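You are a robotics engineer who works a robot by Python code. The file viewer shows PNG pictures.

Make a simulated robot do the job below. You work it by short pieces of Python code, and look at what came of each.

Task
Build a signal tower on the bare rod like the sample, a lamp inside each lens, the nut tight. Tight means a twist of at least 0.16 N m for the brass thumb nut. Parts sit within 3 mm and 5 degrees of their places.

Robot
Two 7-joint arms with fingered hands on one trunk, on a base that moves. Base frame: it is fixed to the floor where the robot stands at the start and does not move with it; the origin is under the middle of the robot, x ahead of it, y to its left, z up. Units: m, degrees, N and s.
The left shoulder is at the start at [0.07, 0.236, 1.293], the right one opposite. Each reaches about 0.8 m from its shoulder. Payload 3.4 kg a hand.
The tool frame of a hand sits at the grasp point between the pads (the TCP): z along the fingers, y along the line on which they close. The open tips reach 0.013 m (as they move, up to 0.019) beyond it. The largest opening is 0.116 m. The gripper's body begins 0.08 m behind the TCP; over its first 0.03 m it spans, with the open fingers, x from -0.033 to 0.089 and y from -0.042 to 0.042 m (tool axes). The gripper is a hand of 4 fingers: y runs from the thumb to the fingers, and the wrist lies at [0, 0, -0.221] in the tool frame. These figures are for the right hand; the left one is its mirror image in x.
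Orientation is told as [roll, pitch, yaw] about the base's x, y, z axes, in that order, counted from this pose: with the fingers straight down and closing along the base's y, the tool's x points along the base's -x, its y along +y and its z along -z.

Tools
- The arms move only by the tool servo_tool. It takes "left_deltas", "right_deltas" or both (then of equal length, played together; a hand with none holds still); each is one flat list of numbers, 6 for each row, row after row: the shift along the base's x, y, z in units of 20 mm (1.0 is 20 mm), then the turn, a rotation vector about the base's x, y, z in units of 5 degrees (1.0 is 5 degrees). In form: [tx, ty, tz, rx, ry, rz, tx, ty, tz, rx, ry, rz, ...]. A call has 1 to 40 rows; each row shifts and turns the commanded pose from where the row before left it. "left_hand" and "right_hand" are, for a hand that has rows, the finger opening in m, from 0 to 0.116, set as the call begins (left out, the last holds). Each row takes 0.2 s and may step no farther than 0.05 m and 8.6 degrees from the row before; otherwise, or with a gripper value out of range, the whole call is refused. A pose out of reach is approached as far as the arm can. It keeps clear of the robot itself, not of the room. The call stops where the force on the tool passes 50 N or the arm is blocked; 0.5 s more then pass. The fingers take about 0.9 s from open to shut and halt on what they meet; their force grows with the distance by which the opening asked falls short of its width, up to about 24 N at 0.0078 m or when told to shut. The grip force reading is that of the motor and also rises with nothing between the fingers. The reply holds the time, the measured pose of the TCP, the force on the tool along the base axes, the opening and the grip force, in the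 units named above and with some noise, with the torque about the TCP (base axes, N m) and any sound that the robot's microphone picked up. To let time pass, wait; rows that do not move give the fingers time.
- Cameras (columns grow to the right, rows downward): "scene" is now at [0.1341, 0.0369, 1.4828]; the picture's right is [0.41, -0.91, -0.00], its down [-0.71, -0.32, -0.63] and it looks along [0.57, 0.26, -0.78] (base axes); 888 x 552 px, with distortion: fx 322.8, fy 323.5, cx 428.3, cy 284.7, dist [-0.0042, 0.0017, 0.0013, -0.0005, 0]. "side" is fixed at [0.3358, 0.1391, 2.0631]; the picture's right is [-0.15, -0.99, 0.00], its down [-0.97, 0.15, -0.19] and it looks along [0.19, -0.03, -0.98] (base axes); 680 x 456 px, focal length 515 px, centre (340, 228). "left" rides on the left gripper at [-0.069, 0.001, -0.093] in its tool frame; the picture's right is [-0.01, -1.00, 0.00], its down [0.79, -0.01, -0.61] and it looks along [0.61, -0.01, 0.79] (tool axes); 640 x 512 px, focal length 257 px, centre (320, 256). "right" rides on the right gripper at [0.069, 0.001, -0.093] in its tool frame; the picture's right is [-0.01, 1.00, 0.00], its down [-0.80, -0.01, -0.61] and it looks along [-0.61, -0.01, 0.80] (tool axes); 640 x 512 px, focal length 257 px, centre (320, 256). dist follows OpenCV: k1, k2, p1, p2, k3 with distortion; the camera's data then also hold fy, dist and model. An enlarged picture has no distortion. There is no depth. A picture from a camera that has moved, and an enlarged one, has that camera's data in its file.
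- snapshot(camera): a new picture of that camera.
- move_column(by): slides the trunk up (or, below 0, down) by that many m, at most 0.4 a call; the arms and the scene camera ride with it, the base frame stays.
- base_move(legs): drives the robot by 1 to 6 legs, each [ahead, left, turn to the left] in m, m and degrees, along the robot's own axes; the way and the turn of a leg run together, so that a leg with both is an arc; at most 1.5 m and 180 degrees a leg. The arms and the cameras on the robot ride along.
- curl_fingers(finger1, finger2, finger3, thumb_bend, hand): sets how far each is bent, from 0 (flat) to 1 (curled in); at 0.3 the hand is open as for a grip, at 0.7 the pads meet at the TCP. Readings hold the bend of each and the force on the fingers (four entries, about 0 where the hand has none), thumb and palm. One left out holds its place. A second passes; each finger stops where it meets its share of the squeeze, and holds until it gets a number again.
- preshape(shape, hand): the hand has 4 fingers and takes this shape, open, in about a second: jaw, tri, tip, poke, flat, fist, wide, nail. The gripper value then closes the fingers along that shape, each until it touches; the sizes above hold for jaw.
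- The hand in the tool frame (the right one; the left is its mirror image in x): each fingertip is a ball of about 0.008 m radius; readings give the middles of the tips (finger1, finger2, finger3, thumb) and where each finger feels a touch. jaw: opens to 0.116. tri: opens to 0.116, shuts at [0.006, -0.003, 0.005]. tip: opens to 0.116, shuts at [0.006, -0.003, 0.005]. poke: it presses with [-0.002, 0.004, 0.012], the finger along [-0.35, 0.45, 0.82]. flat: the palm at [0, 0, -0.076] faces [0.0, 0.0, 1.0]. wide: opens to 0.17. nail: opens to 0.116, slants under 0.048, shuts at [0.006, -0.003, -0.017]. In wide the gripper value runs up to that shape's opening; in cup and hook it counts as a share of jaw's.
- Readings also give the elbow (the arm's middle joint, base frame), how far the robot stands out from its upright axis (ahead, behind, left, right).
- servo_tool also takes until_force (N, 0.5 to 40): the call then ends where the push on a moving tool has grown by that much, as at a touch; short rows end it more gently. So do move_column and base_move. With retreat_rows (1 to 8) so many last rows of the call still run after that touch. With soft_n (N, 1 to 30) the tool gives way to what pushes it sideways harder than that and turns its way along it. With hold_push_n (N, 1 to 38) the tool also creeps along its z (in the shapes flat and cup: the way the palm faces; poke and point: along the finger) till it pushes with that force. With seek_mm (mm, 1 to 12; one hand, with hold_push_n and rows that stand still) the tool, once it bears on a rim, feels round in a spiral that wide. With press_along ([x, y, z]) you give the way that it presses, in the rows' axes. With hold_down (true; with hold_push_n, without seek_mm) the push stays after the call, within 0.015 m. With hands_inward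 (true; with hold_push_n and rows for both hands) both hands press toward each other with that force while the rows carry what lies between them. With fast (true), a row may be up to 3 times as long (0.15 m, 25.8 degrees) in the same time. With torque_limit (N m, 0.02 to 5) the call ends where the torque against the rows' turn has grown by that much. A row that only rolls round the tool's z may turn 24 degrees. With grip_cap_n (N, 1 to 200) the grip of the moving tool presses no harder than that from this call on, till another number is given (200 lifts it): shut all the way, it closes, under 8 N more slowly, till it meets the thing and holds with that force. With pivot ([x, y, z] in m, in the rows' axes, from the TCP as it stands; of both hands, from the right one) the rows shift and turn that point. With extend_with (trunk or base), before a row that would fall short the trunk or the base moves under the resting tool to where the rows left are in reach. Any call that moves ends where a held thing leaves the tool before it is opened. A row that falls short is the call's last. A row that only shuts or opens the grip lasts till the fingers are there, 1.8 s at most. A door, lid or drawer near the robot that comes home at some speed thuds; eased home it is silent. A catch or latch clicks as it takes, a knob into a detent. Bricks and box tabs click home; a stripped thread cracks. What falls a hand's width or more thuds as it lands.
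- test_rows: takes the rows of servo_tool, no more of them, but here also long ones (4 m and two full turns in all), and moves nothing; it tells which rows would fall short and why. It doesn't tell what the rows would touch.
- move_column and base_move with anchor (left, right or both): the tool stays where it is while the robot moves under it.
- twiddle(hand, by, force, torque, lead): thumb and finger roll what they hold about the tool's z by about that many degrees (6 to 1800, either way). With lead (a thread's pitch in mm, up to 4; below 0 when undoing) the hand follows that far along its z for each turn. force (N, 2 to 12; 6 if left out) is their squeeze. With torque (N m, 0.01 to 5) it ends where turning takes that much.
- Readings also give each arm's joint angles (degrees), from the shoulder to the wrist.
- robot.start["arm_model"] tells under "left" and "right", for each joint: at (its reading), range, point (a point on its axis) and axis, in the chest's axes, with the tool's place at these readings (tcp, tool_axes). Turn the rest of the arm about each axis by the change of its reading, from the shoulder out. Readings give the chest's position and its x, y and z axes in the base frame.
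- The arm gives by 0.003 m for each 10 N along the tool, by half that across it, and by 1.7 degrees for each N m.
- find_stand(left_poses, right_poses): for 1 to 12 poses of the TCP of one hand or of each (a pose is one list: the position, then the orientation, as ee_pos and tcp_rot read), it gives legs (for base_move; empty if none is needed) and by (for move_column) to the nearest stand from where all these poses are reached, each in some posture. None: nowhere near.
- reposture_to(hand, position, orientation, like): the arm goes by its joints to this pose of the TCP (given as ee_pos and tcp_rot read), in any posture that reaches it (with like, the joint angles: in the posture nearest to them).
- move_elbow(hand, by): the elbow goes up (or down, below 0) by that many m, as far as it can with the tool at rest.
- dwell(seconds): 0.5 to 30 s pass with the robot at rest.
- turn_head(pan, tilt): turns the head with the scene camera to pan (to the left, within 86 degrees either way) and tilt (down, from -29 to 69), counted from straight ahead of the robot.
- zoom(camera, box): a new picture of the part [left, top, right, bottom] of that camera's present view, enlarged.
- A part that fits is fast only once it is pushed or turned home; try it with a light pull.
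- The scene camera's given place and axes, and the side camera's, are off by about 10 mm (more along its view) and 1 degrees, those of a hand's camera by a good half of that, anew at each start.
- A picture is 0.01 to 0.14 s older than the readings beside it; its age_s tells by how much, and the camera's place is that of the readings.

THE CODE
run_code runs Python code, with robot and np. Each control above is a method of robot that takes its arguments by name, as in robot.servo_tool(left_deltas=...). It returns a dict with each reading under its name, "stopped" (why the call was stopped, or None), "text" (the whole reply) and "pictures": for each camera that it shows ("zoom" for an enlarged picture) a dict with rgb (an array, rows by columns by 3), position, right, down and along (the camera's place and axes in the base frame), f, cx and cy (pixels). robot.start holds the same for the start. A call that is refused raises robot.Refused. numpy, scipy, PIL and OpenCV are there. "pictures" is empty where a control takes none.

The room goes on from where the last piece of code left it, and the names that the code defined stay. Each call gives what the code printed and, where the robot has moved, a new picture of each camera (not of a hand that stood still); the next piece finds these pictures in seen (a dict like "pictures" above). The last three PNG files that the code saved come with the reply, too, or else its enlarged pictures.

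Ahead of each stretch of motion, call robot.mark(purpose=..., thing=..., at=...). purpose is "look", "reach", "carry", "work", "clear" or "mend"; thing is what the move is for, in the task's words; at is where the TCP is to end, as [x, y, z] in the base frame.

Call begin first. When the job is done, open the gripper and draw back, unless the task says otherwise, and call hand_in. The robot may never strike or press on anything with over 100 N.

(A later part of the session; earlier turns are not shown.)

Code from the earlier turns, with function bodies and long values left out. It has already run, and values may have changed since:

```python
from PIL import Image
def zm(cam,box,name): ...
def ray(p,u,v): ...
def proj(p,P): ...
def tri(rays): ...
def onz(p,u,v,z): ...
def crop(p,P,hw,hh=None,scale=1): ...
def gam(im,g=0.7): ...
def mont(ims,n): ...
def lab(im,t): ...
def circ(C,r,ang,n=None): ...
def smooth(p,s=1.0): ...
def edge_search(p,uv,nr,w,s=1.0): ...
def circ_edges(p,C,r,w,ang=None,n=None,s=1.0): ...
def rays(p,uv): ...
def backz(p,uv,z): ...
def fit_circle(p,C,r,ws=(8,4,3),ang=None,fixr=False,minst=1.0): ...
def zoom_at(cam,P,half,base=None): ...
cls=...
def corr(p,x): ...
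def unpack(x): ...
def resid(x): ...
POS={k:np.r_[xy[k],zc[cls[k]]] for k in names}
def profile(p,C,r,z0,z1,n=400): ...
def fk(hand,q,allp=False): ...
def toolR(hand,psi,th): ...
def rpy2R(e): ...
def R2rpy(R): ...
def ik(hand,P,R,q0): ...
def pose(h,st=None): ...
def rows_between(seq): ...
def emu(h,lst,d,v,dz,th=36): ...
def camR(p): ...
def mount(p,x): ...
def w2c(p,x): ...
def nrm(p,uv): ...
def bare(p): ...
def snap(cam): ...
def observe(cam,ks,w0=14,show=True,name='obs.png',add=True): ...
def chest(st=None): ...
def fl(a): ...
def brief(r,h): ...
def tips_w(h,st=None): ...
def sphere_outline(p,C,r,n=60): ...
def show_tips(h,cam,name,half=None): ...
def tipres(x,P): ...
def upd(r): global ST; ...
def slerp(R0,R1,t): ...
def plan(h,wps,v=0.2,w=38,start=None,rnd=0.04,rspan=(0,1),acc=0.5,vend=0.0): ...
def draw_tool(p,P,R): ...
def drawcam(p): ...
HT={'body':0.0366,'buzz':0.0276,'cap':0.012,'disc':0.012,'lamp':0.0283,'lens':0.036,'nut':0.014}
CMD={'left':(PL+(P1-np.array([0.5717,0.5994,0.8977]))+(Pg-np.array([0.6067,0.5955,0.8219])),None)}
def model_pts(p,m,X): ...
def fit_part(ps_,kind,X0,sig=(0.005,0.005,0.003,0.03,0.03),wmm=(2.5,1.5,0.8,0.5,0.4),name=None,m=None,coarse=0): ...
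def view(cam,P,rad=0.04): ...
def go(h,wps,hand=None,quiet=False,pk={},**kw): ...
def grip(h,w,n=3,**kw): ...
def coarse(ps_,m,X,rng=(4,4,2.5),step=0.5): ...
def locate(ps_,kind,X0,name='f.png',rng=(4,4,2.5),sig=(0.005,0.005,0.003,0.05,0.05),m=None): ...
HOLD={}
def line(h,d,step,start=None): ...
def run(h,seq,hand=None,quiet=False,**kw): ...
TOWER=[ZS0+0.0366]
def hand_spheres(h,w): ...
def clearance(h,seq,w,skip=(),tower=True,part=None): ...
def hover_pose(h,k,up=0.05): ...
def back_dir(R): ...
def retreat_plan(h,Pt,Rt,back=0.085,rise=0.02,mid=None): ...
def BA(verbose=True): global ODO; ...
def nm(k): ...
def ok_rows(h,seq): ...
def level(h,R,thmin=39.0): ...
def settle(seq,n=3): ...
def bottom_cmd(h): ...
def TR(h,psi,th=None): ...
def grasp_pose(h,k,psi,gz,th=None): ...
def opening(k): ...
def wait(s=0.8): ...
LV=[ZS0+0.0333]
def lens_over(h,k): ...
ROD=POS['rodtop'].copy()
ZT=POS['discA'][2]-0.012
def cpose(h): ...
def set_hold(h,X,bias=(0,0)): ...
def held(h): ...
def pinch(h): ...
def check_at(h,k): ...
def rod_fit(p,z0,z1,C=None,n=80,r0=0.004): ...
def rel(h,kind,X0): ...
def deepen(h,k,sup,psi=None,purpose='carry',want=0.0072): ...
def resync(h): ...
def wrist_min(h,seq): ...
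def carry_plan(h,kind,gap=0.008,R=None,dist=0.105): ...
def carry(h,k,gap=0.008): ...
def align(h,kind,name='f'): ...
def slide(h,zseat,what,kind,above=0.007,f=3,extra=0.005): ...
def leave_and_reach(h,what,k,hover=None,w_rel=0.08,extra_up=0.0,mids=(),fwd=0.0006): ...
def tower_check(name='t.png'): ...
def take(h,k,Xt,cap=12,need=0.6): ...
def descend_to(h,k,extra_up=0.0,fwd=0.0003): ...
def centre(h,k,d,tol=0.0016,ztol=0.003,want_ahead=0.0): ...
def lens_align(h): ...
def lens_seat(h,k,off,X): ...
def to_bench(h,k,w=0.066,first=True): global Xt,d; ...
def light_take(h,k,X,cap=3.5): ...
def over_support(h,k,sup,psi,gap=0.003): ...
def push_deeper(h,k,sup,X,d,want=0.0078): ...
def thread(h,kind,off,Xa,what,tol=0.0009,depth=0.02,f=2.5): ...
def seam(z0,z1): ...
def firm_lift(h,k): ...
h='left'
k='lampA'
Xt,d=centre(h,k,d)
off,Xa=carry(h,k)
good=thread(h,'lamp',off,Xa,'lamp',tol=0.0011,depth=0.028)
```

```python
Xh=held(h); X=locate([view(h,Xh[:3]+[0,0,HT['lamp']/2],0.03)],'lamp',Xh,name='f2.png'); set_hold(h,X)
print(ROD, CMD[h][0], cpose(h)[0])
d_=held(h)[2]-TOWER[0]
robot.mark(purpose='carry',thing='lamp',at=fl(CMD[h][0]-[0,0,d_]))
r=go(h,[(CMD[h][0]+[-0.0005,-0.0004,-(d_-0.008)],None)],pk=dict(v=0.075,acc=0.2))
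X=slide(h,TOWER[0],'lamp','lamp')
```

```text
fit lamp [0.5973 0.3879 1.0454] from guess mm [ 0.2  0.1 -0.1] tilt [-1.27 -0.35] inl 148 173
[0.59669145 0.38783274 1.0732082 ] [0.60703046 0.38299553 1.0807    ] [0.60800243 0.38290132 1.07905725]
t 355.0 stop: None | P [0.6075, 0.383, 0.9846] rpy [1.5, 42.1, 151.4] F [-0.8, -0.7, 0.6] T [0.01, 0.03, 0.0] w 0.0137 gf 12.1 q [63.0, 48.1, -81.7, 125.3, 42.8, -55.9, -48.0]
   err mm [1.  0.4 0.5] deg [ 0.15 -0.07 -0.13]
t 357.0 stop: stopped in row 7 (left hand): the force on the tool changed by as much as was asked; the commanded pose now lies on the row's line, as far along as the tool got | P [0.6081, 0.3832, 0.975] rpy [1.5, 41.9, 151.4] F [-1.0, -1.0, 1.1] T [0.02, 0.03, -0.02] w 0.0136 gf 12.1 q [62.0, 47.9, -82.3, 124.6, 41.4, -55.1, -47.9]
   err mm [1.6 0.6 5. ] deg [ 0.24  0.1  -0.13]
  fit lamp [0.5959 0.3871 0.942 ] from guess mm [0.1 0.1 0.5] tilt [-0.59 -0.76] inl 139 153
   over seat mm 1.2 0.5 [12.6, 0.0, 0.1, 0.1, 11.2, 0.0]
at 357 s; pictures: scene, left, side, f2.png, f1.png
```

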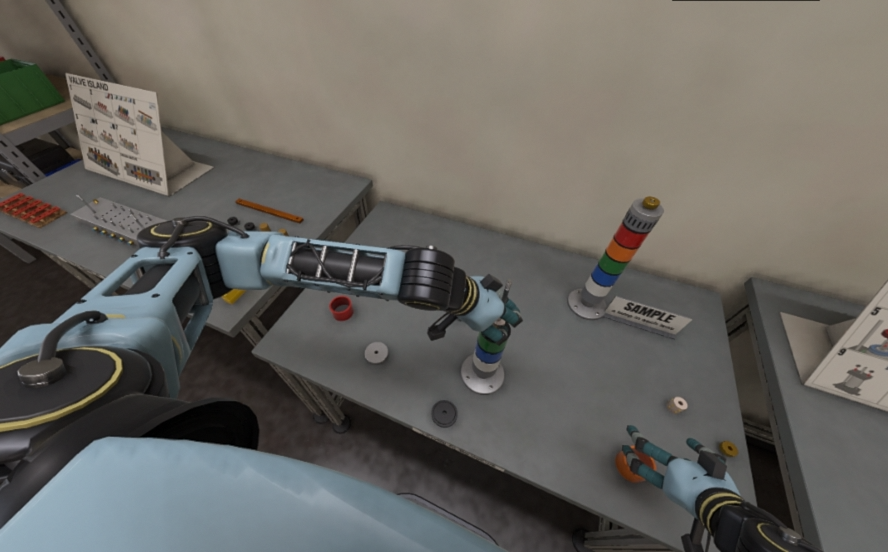

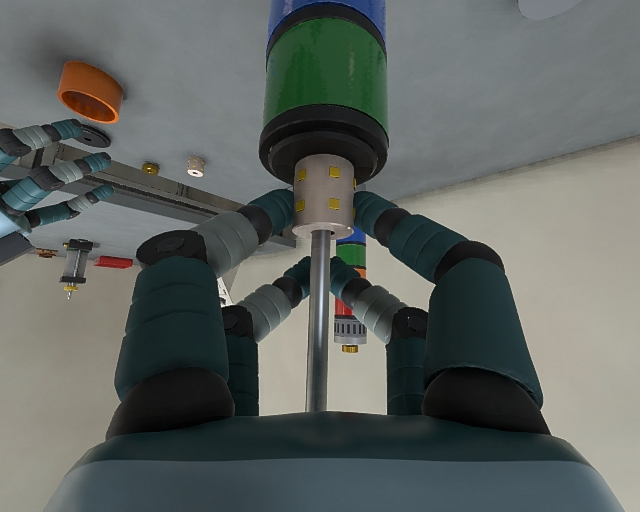

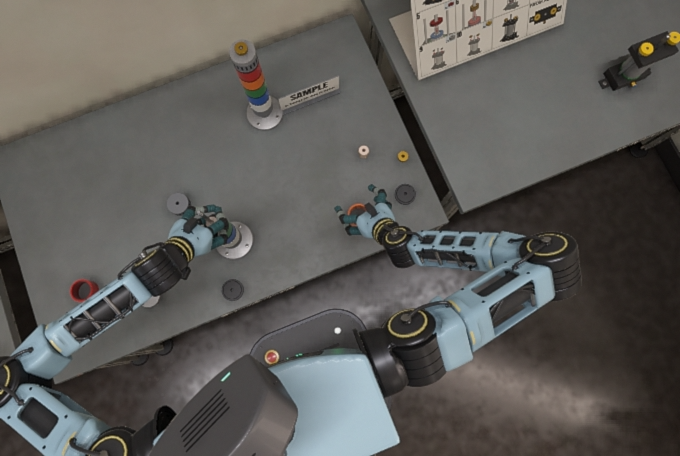

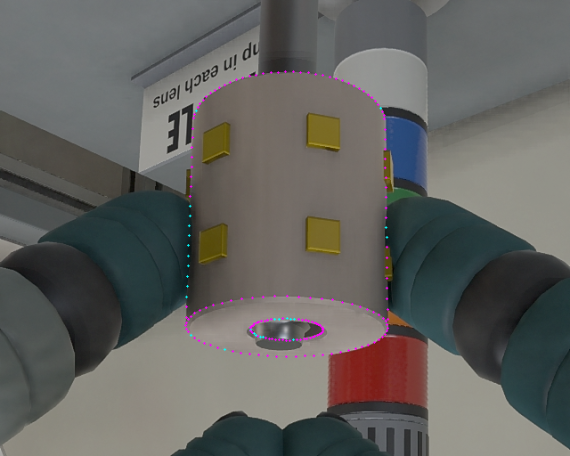

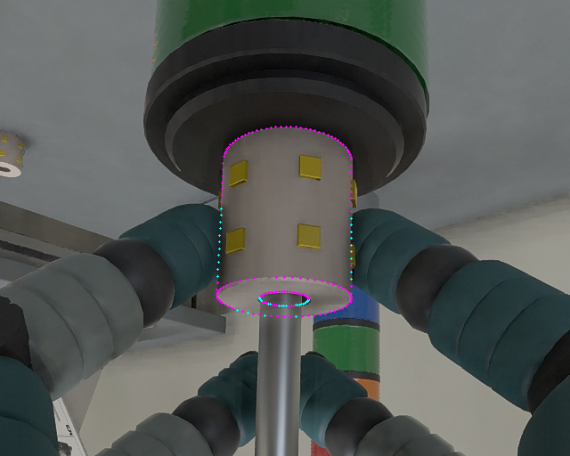

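```python
r=leave_and_reach('left','lamp','red',hover=0.07)
h='right'; k='orange'
Xt,d=descend_to(h,k)
```

```text
clear [('rod', 14), ('tower', 17), ('red', 53), ('cap', 102)]
  wrist 0.252
  clear [('rod', 14), ('tower', 17), ('red', 53), ('cap', 101)]
  wrist 0.25
  clear [('rod', 14), ('tower', 17), ('red', 53), ('cap', 100)]
  wrist 0.263
  test: every row is in reach
   tips [[-0.0193, 0.0481, 0.0049], [0.0197, 0.0472, 0.0047], [0.0196, -0.0481, 0.0056], [-0.0182, -0.0477, 0.0049]] [0.1, 0.0, 0.1, 0.0, 0.0, 0.0]
t 363.2 stop: None | P [0.5364, 0.7757, 0.8499] rpy [0.2, 44.2, -172.7] F [0.3, -0.6, -0.5] T [-0.03, -0.01, 0.01] w 0.0816 gf 0.0 q [38.9, 85.7, -81.5, 103.1, 13.8, -14.1, -17.6]
   err mm [ 0.6 -0.2 -0.2] deg [-0.12 -0.22 -0.34]
  clear [('orange', 11), ('discD', 51), ('lampE', 106), ('nut', 131)]
  test: every row is in reach
t 364.9 stop: None | P [0.6128, 0.0606, 0.7793] rpy [-0.1, -44.0, 24.1] F [-0.9, -0.3, -0.4] T [0.03, -0.02, -0.01] w 0.0808 gf 0.0 q [31.3, 73.7, -91.7, 113.8, -25.1, -34.5, 11.2]
   err mm [-1.7 -1.2 -0.8] deg [-0.07 -0.03 -0.47]
  fit lens [0.6052 0.0574 0.7385] from guess mm [ 0.3 -0.   0.3] tilt [0.07 0.03] inl 189 192
  pinch-part: ahead -1.7 left -0.6 up 23.8
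at 365 s; pictures: scene, right, left, side, f0.png
```

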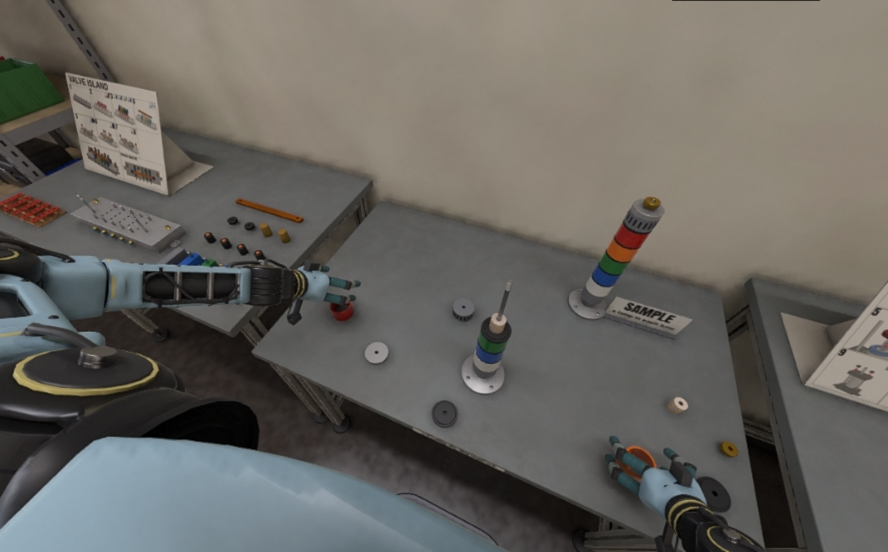

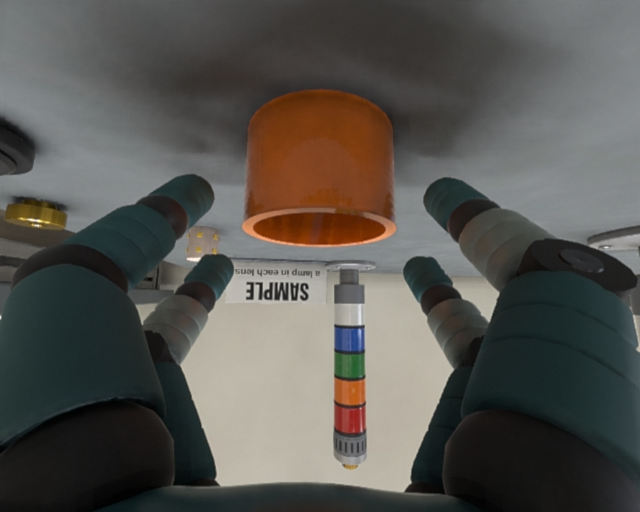

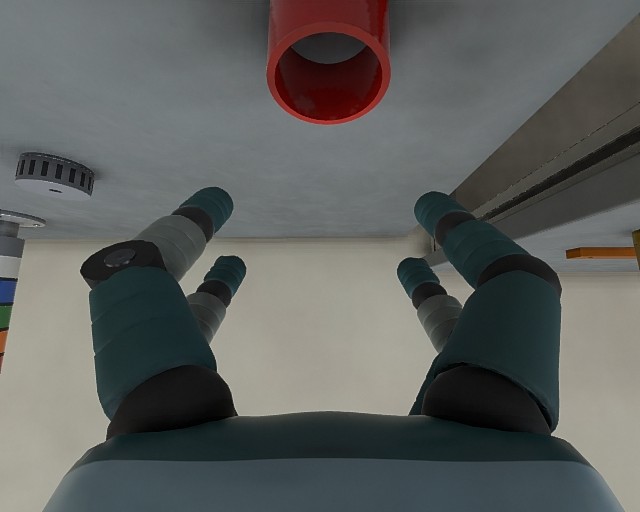

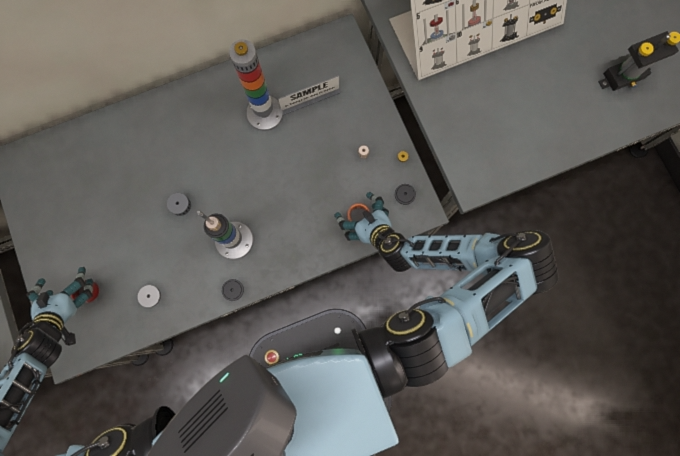

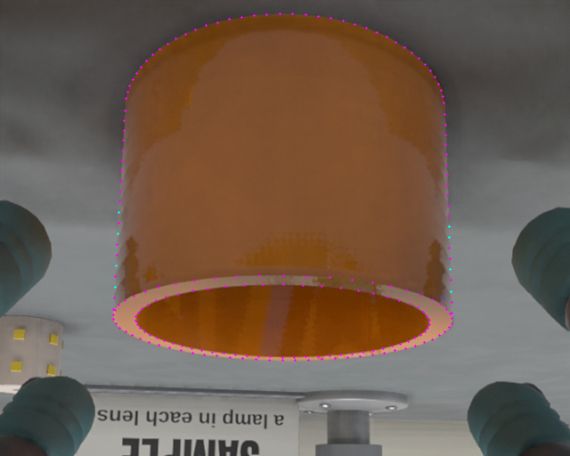

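```python
Xt,d=centre(h,k,d)
X=take(h,k,Xt)
if lens_over(h,k): off,X=lens_align(h); print((off*1000).round(2))
```

```text
fit lens [0.6057 0.0574 0.738 ] from guess mm [ 0.8 -0.1 -0.3] tilt [0.02 0.01] inl 190 192
  pinch-part: ahead 0.1 left -0.3 up 24.4
   tips [[0.0191, 0.0374, 0.0042], [-0.0193, 0.0247, 0.0049], [-0.0188, -0.027, 0.0044], [0.0192, -0.0343, 0.0045]] [0.3, 0.0, 0.0, 0.1, 0.2, 0.0]
  forces [11.7, 0.1, 0.0, 0.0, 11.7, 0.0] gf 11.9 F [-0.44, 0.11, -0.01] tips [0.0196, 0.0348, 0.0053] [0.0192, -0.0302, 0.0038]
  fit lens [0.6046 0.0584 0.7386] from guess mm [-0.  -0.6  0.6] tilt [-0.17 -0.28] inl 189 195
  pinch-part [ 0.   0.6 23.9]
  lean 43.8
  wrist near 0.236
  wrist near 0.247
  wrist near 0.261
  wrist near 0.274
  clear [('rod', 13), ('discD', 62), ('tower', 103), ('lampE', 113)]
  test: every row is in reach
  wrist 0.299
t 375.1 stop: None | P [0.6055, 0.3965, 1.1206] rpy [0.4, -43.8, 53.9] F [-1.0, 0.1, -0.3] T [-0.02, 0.01, -0.01] w 0.0318 gf 11.3 q [84.4, 32.5, -78.8, 122.4, 57.3, -69.9, -38.8]
   err mm [ 0.7  0.7 -1.2] deg [ 0.05  0.05 -0.32]
  fit lens [0.5987 0.3884 1.0783] from guess mm [ 0.2  0.3 -0.1] tilt [ 0.07 -0.14] inl 186 191
  lean 43.7
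t 378.3 stop: None | P [0.6037, 0.3931, 0.9859] rpy [0.5, -43.9, 54.0] F [-1.1, 0.3, 0.7] T [-0.02, -0.01, 0.03] w 0.0319 gf 12.0 q [70.7, 33.6, -91.0, 119.7, 35.4, -58.6, -34.3]
   err mm [-1.  -2.4 -1. ] deg [ 0.25 -0.08 -0.15]
  fit lens [0.5961 0.3847 0.9445] from guess mm [-0.1 -0.1  0. ] tilt [ 0.   -0.09] inl 180 187
  lens-rod lat -1.39 (r 3.973 sd 0.05) lens-stack lat -1.20 (r 27.81 sd 0.08) | range pose -2.91 rod -2.11 stack -2.88 | gap 7.2
[-0.46 -2.95]
at 379 s; pictures: scene, right, side, f0.png, f1.png
```

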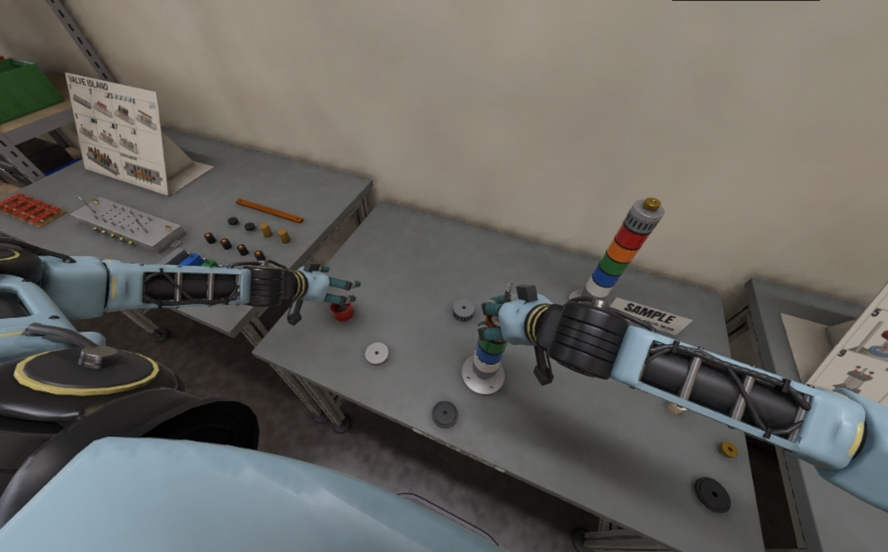

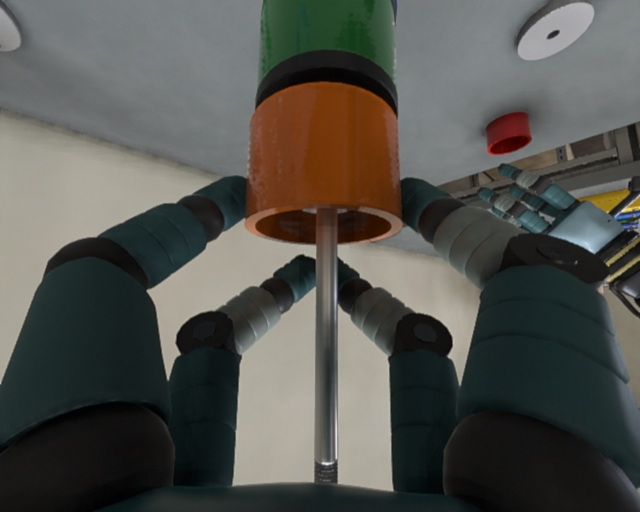

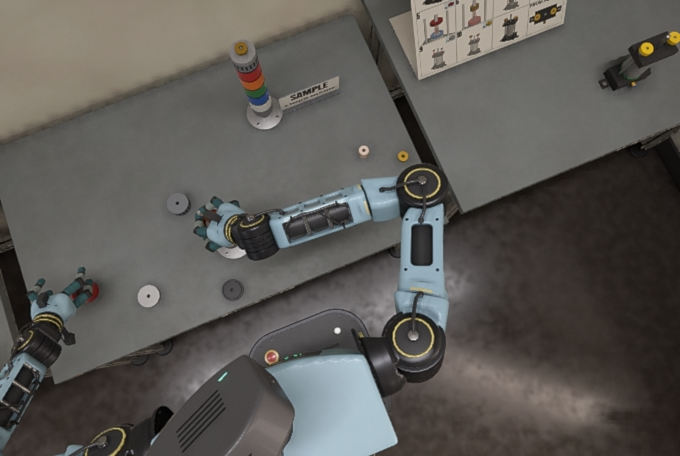

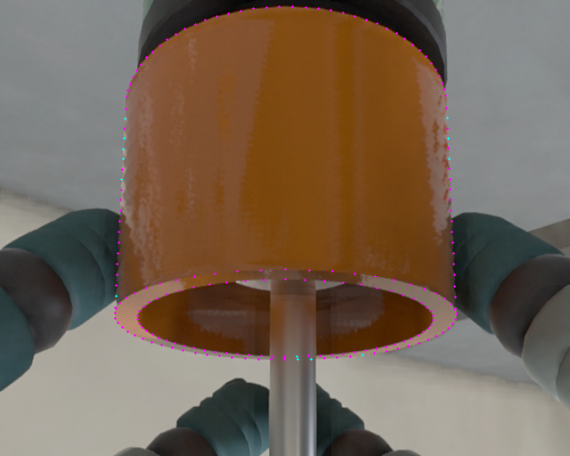

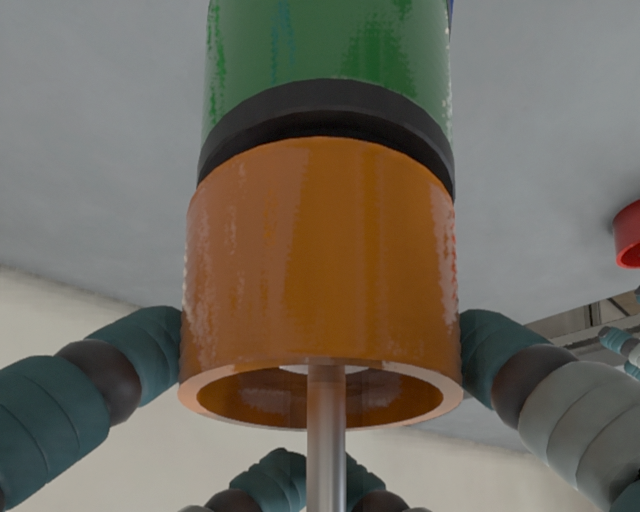

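```python
def lens_seat(h,k,off,X):
    gap=X[2]-LV[0]; dz=max(0.001,gap-0.0055)
    seq=line(h,np.r_[-off,-dz],0.0015); seq+=line(h,[0,0,-(gap+0.006-dz)],0.0015,seq[-1])[1:]
    robot.mark(purpose='carry',thing=nm(k),at=fl(CMD[h][0]+np.r_[-off,-gap]))
    r=run(h,seq,until_force=4); r=wait(0.5); print('  mean F',r[h+'_mean force'])
    off,X=lens_align(h)
    p=view(h,X[:3],0.04); print('  edges below lens bottom mm',[(round(z-X[2]*1000,1),g) for z,g in profile(p,X[:3],0.0278,X[2]-0.014,X[2]+0.003,170)])
    return off,X
off,X=lens_seat(h,k,off,X)
```

```text
t 381.6 stop: stopped in row 10 (right hand): the force on the tool changed by as much as was asked; the commanded pose now lies on the row's line, as far along as the tool got | P [0.6049, 0.3958, 0.9789] rpy [0.5, -43.8, 53.9] F [-0.6, 0.5, 0.4] T [0.05, 0.03, -0.01] w 0.0322 gf 11.8 q [69.9, 32.9, -91.3, 118.3, 34.6, -57.9, -34.4]
   err mm [-0.2 -2.7  5.2] deg [ 0.17 -0.02 -0.25]
  mean F [-0.5, 0.27, 0.27]
  fit lens [0.5975 0.388  0.9367] from guess mm [-0.1 -0.1  0.2] tilt [-0.11  0.11] inl 179 187
  lens-rod lat -0.92 (r 3.953 sd 0.06) lens-stack lat -0.55 (r 27.58 sd 0.09) | range pose 0.62 rod 0.93 stack -0.10 | gap -0.6
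  edges below lens bottom mm [(np.float64(-6.9), 4.8), (np.float64(-6.1), 21.6), (np.float64(0.1), 40.0), (np.float64(2.3), 2.4)]
at 382 s; pictures: scene, right, side, f0.png, f1.png
```

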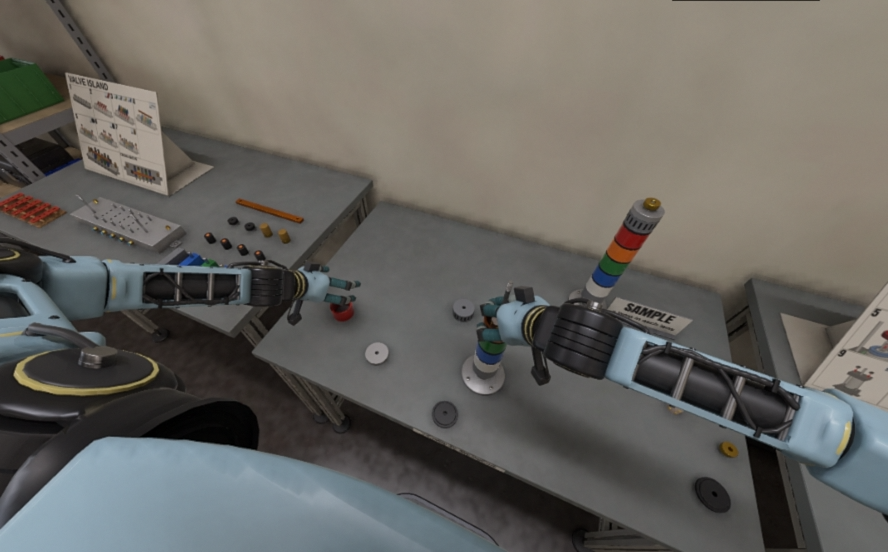

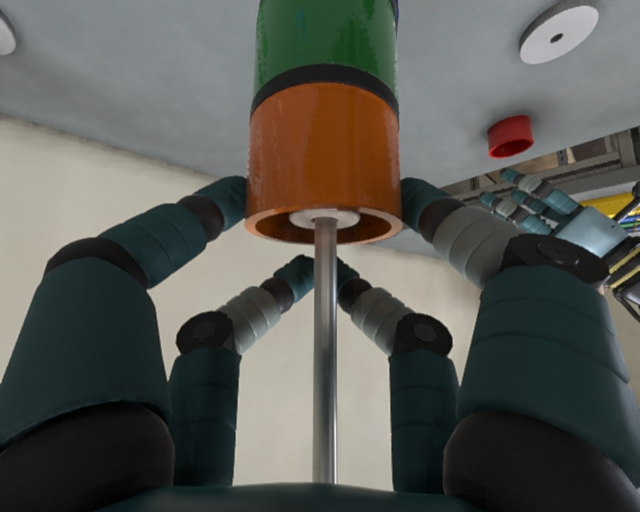

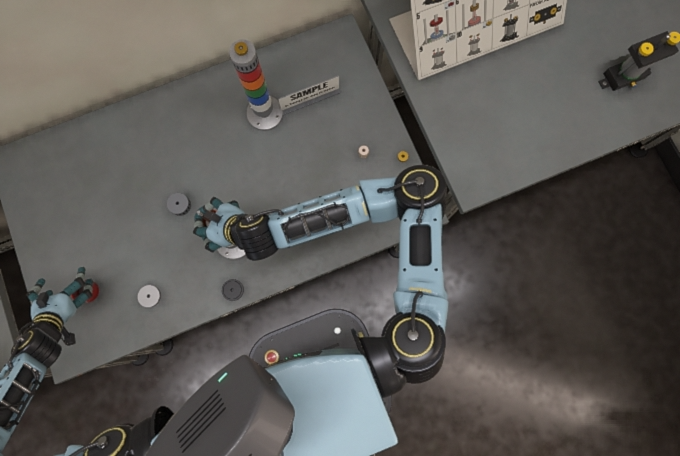

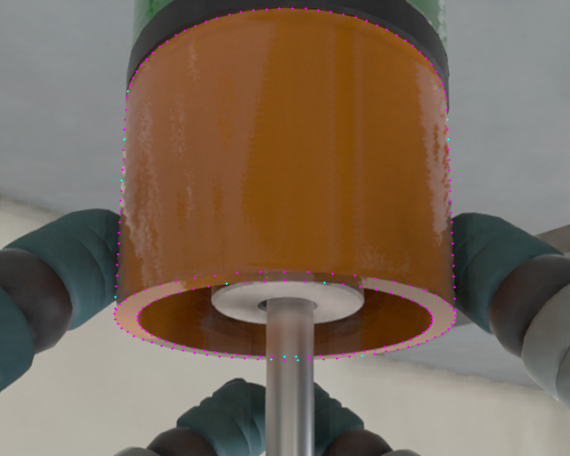

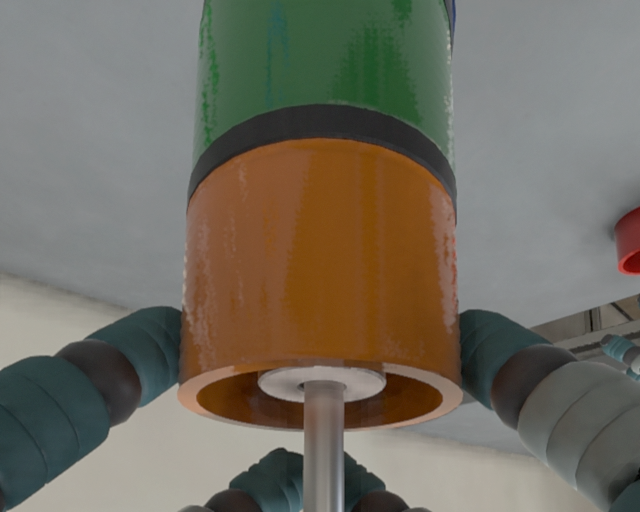

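```python
TOWER[0]=LV[0]+0.036
k='discD'
try:
    r=leave_and_reach('right','orange lens',k,extra_up=0.0035,fwd=0.0003,mids=[(0.0,-0.33,0.86)])
    wait(0.5); Xt,d=check_at(h,k)
except RuntimeError as e: print(e)
```

```text
clear [('tower', 10), ('discD', 11), ('rod', 15), ('nut', 54)]
  wrist 0.265
  test: every row is in reach
   tips [[0.0192, 0.0504, 0.0051], [-0.019, 0.0477, 0.005], [-0.0191, -0.0472, 0.0048], [0.0189, -0.0478, 0.0041]] [0.1, 0.1, 0.1, 0.0, 0.1, 0.1]
t 388.8 stop: None | P [0.6563, -0.074, 0.7677] rpy [-0.1, -44.2, 12.3] F [0.1, -0.1, -0.9] T [0.0, 0.0, -0.01] w 0.0794 gf 0.0 q [37.6, 79.8, -98.4, 99.6, -37.3, -25.1, 36.4]
   err mm [ 0.5 -1.8 -0.9] deg [-0.03 -0.21 -0.27]
  fit disc [ 0.6468 -0.0742  0.7374] from guess mm [ 1.3  0.3 -0.9] tilt [-0.    0.11] inl 160 192
  pinch-part: ahead -0.6 left -2.1 up 12.1
at 389 s; pictures: scene, right, side, f0.png
```

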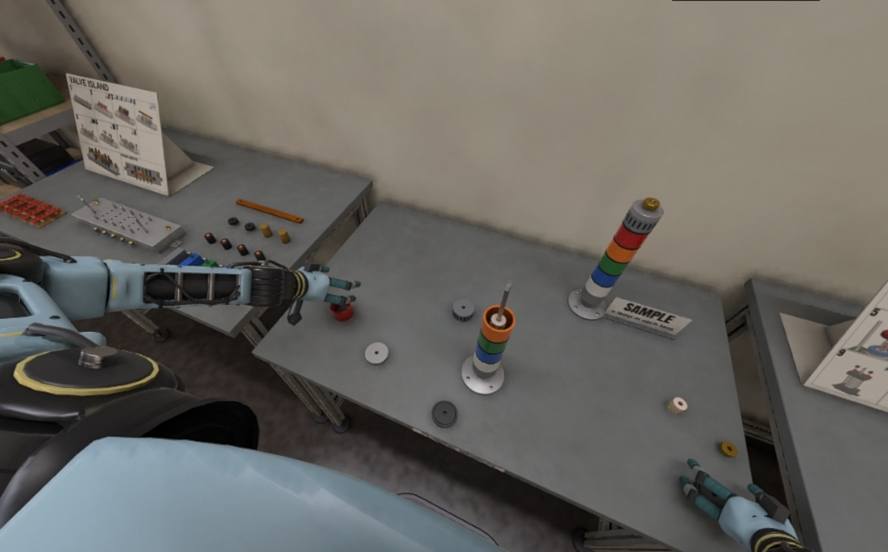

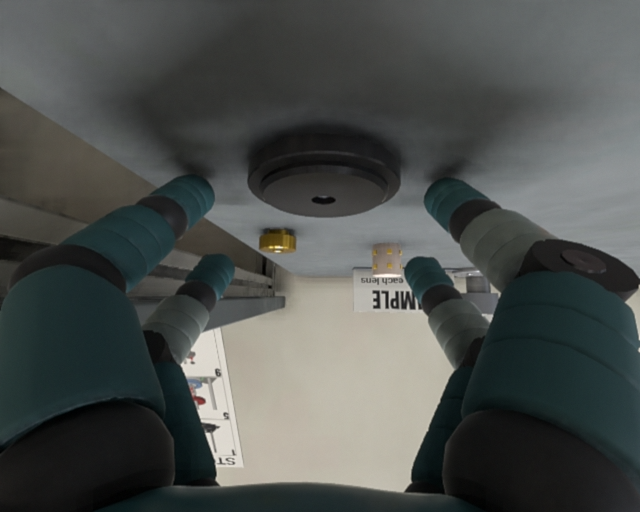

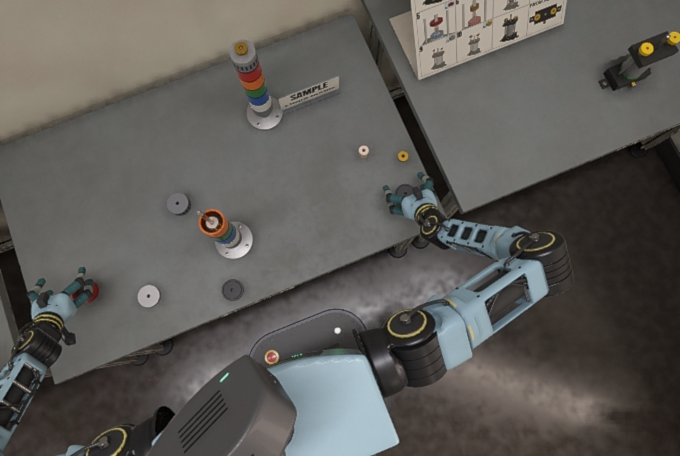

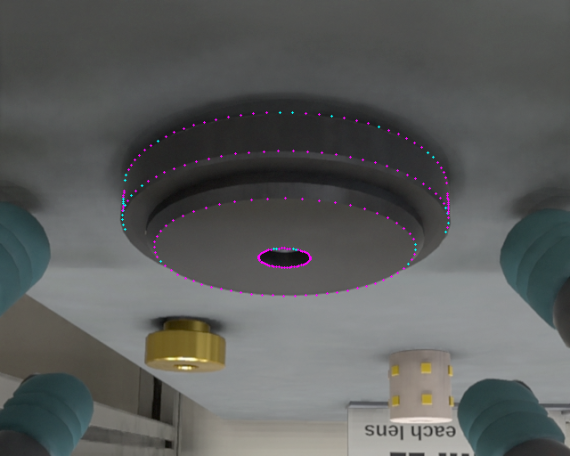

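```python
B=np.r_[POS['lampE'][:2],ZT]
XL=locate([view(h,B+[0,0,0.014],0.026)],'lamp',B,name='f1.png',rng=(3,3,2.5),sig=(0.004,0.004,0.002,0.002,0.002))
pn=view(h,POS['nut']-[0,0,0.007],0.02); Image.fromarray(gam(pn['rgb'])).save('nut.png')
def to_bench(h,k,wl=-0.002):
    global Xt,d
    Xt,d=check_at(h,k); b=-back_dir(CMD[h][1]); l=np.cross([0,0,1],b)
    e=np.r_[(-d+b*0.0003+l*wl)[:2],-0.0005]
    seq=line(h,e,0.002); seq+=line(h,[0,0,-(d[2]-0.006)],0.0008,seq[-1])[1:]
    robot.mark(purpose='reach',thing=nm(k),at=fl(CMD[h][0]+e-[0,0,0.002]))
    r=run(h,seq,until_force=2); r=wait(0.5); print('  mean F',r[h+'_mean force'])
    return rel(h,cls[k],Xt)
X,d=to_bench(h,k)
b=-back_dir(CMD[h][1])
if abs(d@b)<0.0013 and d[2]<0.0112: X,d=light_take(h,k,X)
```

```text
fit lamp [0.7752 0.0149 0.7382] from guess mm [-0.9 -0.1 -0.1] tilt [ 0.01 -0.01] inl 131 146
  fit disc [ 0.6467 -0.0742  0.7374] from guess mm [ 1.2  0.3 -0.9] tilt [-0.02  0.13] inl 164 194
  pinch-part: ahead -0.5 left -2.1 up 12.1
t 391.0 stop: stopped in row 6 (right hand): the force on the tool changed by as much as was asked; the commanded pose now lies on the row's line, as far along as the tool got | P [0.6561, -0.0741, 0.7647] rpy [-0.1, -44.1, 12.1] F [-0.4, 0.1, 1.5] T [0.05, 0.04, -0.05] w 0.0793 gf 0.0 q [37.3, 79.4, -98.3, 99.1, -37.7, -25.0, 36.9]
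   err mm [-0.4 -2.2  2.7] deg [-0.05 -0.11 -0.47]
  mean F [0.47, 0.0, 1.48]
  fit disc [ 0.6461 -0.0743  0.7384] from guess mm [-0.6 -0.1  1. ] tilt [-0.24  0.46] inl 175 200
  pinch-part: ahead -0.48 left -1.31 up 10.23 in tool [26.16  1.7  12.09]
   [[0.0189, 0.0482, 0.005], [-0.019, 0.0477, 0.005], [-0.0191, -0.0472, 0.0048], [0.0199, -0.0475, 0.0038]] [0.9, 0.0, 0.1, 0.1, 0.6, 0.0] [[0.0225, 0.0529, 0.0117], None, None, [0.0243, -0.053, 0.0122]] [1.4, 0.9, 1.1]
   tips [[0.0184, 0.04, 0.0042], [-0.0192, 0.0388, 0.0046], [-0.0192, -0.0398, 0.0053], [0.019, -0.0371, 0.0036]] [1.4, 0.0, 0.1, 0.1, 1.2, 0.0]
  t 395.4 gf 2.7 [-0.17, -0.25, 1.91]
  fit disc [ 0.647  -0.0728  0.7369] from guess mm [ 0.9  1.5 -1.5] tilt [0.11 0.11] inl 178 190
  pinch-part: ahead -0.79 left -0.33 up 11.55 in tool [25.9   2.26 13.86]
   [[0.0191, 0.0351, 0.0046], [-0.0189, 0.0066, 0.0034], [-0.019, -0.0068, 0.0042], [0.0178, -0.0313, 0.0054]] [5.0, 0.0, 0.1, 0.1, 3.1, 0.0] [[0.0202, 0.0323, 0.0079], None, None, [0.0186, -0.0239, 0.0045]] [-1.1, -1.1, 1.9]
at 395 s; pictures: scene, right, side, f1.png, nut.png, f0.png
```

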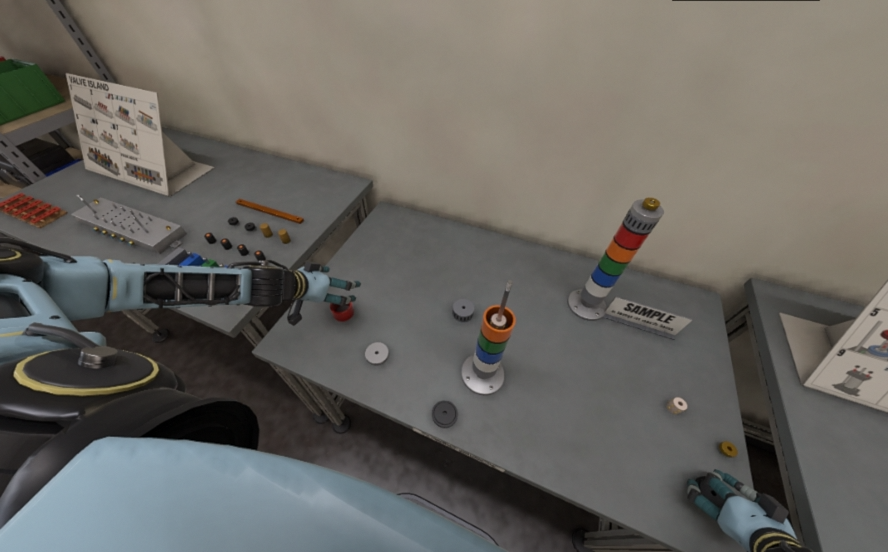

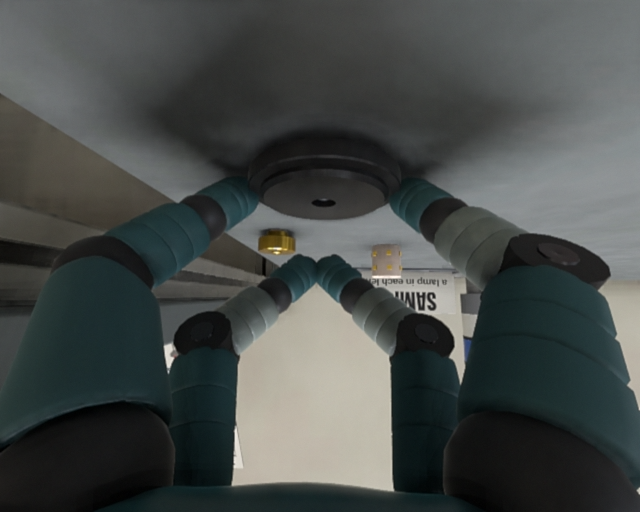

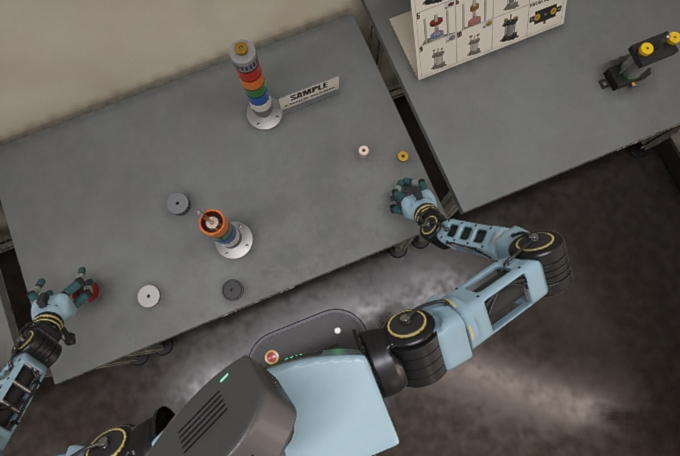

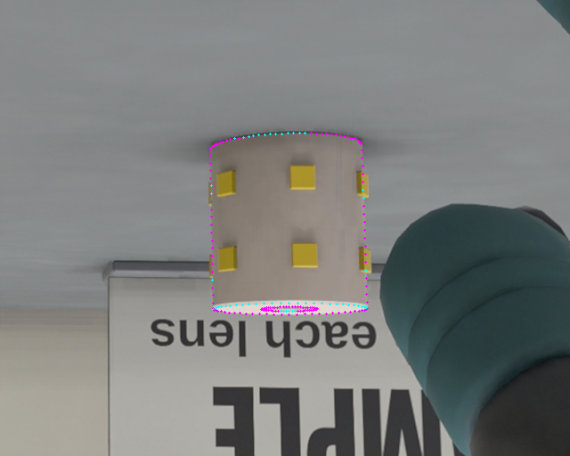

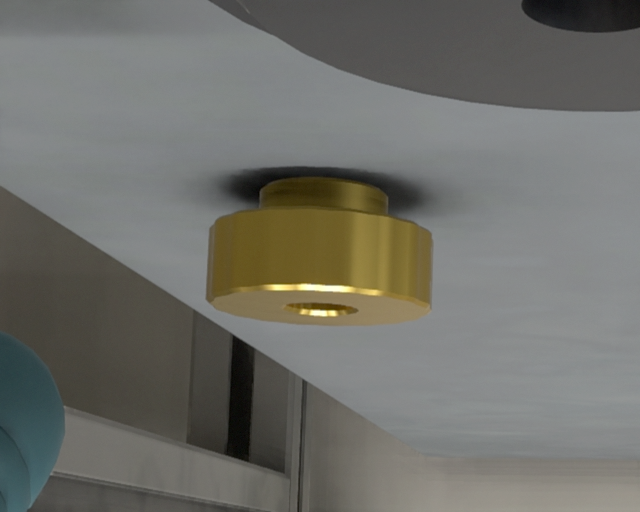

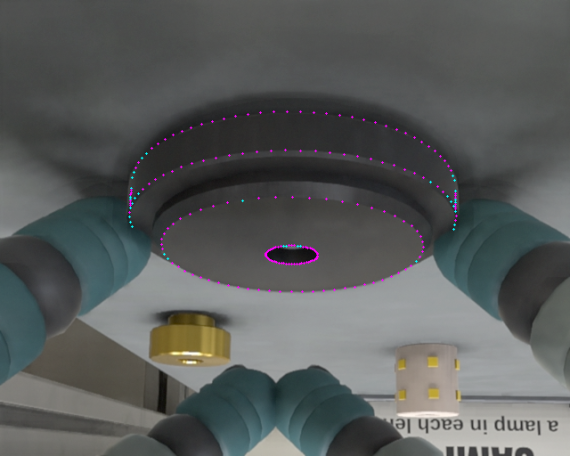

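```python
robot.mark(purpose='reach',thing=nm(k),at=fl(CMD[h][0]-[0,0,0.002]))
r=run(h,line(h,[0,0,-0.002],0.001),until_force=6); r=wait(0.5); print(r[h+'_mean force'])
X,d=rel(h,'disc',X); set_hold(h,X); print('depth',(HOLD[h][0]@HOLD[h][1]*1000).round(2))
```

```text
t 396.1 stop: None | P [0.6574, -0.0735, 0.7665] rpy [0.0, -44.1, 12.3] F [0.2, -0.4, 5.7] T [0.19, 0.09, 0.0] w 0.0319 gf 3.1 q [37.2, 79.5, -98.2, 99.0, -38.0, -24.8, 37.2]
   err mm [ 0.9 -1.6  3.8] deg [ 0.02 -0.1  -0.2 ]
[0.32, -0.18, 6.53]
  fit disc [ 0.6466 -0.0728  0.7369] from guess mm [-0.4 -0.   0. ] tilt [0.01 0.15] inl 172 189
  pinch-part: ahead -0.94 left -0.24 up 11.62 in tool [25.95  2.24 13.36]
   [[0.0191, 0.0351, 0.0046], [-0.0187, 0.0052, 0.0042], [-0.019, -0.0068, 0.0042], [0.018, -0.0311, 0.0041]] [7.9, 0.1, 0.0, 0.0, 4.7, 0.0] [[0.0212, 0.0343, 0.0097], None, None, [0.0193, -0.0274, 0.0068]] [0.3, -0.3, 5.7]
depth -27.66
at 397 s; pictures: scene, side, f0.png
```

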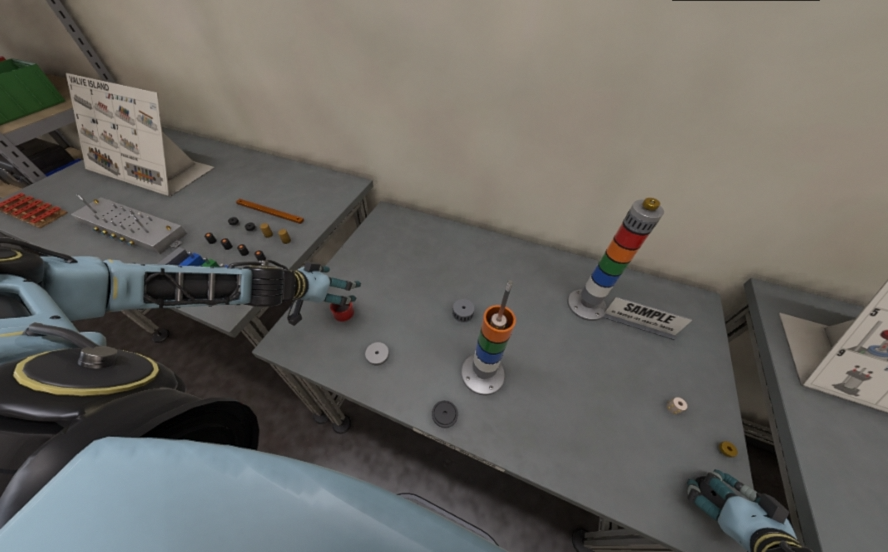

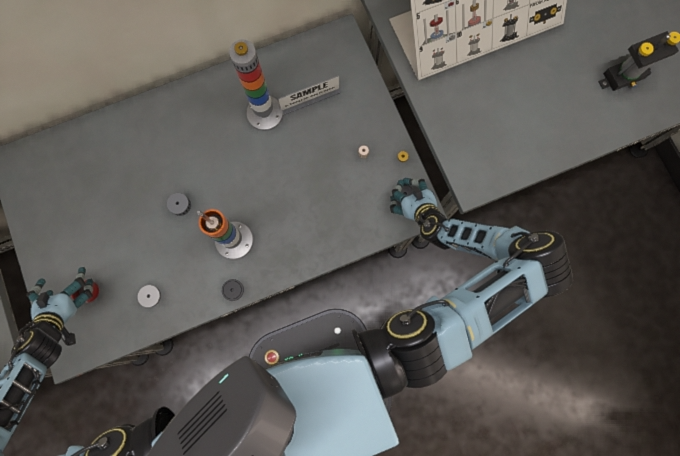

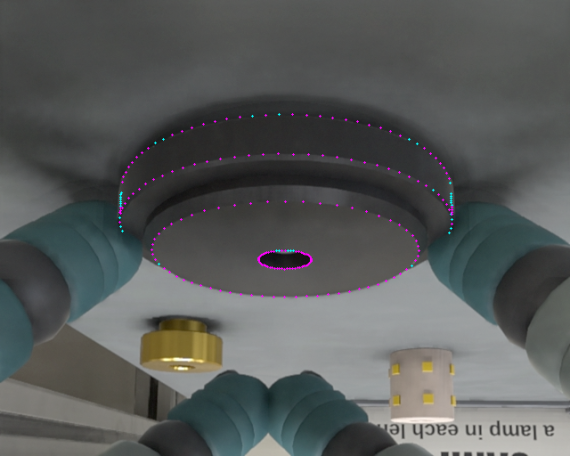

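```python
POS['lampE'][:2]=(POS['lampE'][:2]+XL[:2])/2
def over_support(h,k,sup,psi,gap=0.003,v=0.15,acc=0.35,dry=False):
    top=np.r_[POS[sup][:2],ZT+HT[cls[sup]]]; P,R=CMD[h]
    R2=level(h,TR(h,psi,44)); Pt=top+[0,0,gap]-R2@HOLD[h][0]
    u=(Pt-P)*[1,1,0]; L=np.linalg.norm(u); u/=L; hz=Pt[2]+0.009
    wp=[P+[0,0,0.014],np.r_[(Pt-u*min(0.06,0.8*L))[:2],hz],np.r_[Pt[:2],hz]]
    seq=plan(h,[(w,None) for w in wp]+[(Pt,R2)],start=CMD[h],v=v,acc=acc,rnd=0.012,rspan=(0.1,0.85))
    if not(clearance(h,seq[1:],0.05,part='disc')>0.001 and ok_rows(h,seq)): raise RuntimeError('path')
    if dry: return seq
    robot.mark(purpose='carry',thing=nm(k),at=fl(Pt)); H0=HOLD[h][0].copy()
    r=run(h,seq); X,d=rel(h,'disc',held(h)); set_hold(h,X)
    print('  drift in hand',((HOLD[h][0]-H0)*1000).round(2),'over support',((X[:3]-top)*1000).round(1)); return X,d
seq=over_support(h,k,'lampE',0,gap=0.004,dry=True); print(len(seq),[( (p+R@HOLD[h][0]-[0,0,ZT])*1000).round(0).tolist() for p,R in seq])
X,d=over_support(h,k,'lampE',0,gap=0.004)
if np.linalg.norm(X[:2]-POS['lampE'][:2])<0.006:
    d[2]=min(d[2],0.0127) if d[2]<0.0135 else d[2]
    X,d=push_deeper(h,k,'lampE',X,d)
```

```text
lean 44.1
  clear [('lampE', 4), ('nut', 32), ('sample', 215), ('foot', 308)]
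  test: every row is in reach
10 [[647.0, -72.0, -3.0], [647.0, -72.0, 3.0], [657.0, -65.0, 15.0], [677.0, -51.0, 23.0], [698.0, -38.0, 30.0], [718.0, -24.0, 38.0], [739.0, -10.0, 41.0], [761.0, 5.0, 41.0], [775.0, 14.0, 38.0], [776.0, 15.0, 32.0]]
  lean 44.1
  clear [('lampE', 4), ('nut', 32), ('sample', 215), ('foot', 308)]
  test: every row is in reach
t 399.0 stop: None | P [0.7855, 0.0137, 0.8] rpy [-0.2, -44.1, 12.4] F [-0.6, 0.0, -0.9] T [0.03, -0.02, -0.02] w 0.0319 gf 3.1 q [58.6, 62.6, -102.8, 87.3, 7.3, -24.3, -0.7]
   err mm [ 0.3 -1.   1.7] deg [-0.14  0.02 -0.24]
  fit disc [0.7763 0.0128 0.7723] from guess mm [-0.2 -0.2 -0.2] tilt [-0.2  -0.02] inl 153 176
  pinch-part: ahead -1.02 left -0.43 up 12.23 in tool [26.3   2.13 13.36]
   [[0.0191, 0.0344, 0.0036], [-0.0187, 0.0052, 0.0042], [-0.019, -0.0068, 0.0042], [0.018, -0.0311, 0.0041]] [3.1, 0.0, 0.1, 0.0, 3.2, 0.0] [[0.0183, 0.0283, 0.0053], None, None, [0.0187, -0.0249, 0.0054]] [-0.6, 0.0, -0.9]
  drift in hand [ 0.36 -0.11  0.  ] over support [ 0.7 -2.1  5.7]
t 400.7 stop: None | P [0.7842, 0.0129, 0.7891] rpy [-0.3, -44.1, 12.4] F [0.0, 0.6, 0.9] T [0.03, 0.01, 0.0] w 0.0308 gf 2.0 q [56.6, 61.3, -101.9, 85.3, 5.1, -23.7, 1.1]
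   err mm [-1.  -1.8  1.9] deg [-0.21  0.   -0.31]
  mean F [0.23, 0.72, 2.06]
  fit disc [0.7768 0.012  0.7678] from guess mm [ 0.5 -0.8  1.2] tilt [ 0.19 -0.17] inl 175 186
  pinch-part: ahead -2.18 left -0.71 up 5.27 in tool [20.94  2.37 10.2 ]
   [[0.0192, 0.035, 0.0048], [-0.0192, 0.0059, 0.006], [-0.0196, -0.0067, 0.0045], [0.0185, -0.0317, 0.005]] [2.2, 0.0, 0.1, 0.0, 1.9, 0.0] [[0.0195, 0.0289, 0.0049], None, None, [0.0192, -0.0248, 0.0049]] [-0.4, -0.2, 2.3]
at 401 s; pictures: scene, right, side, f0.png
```

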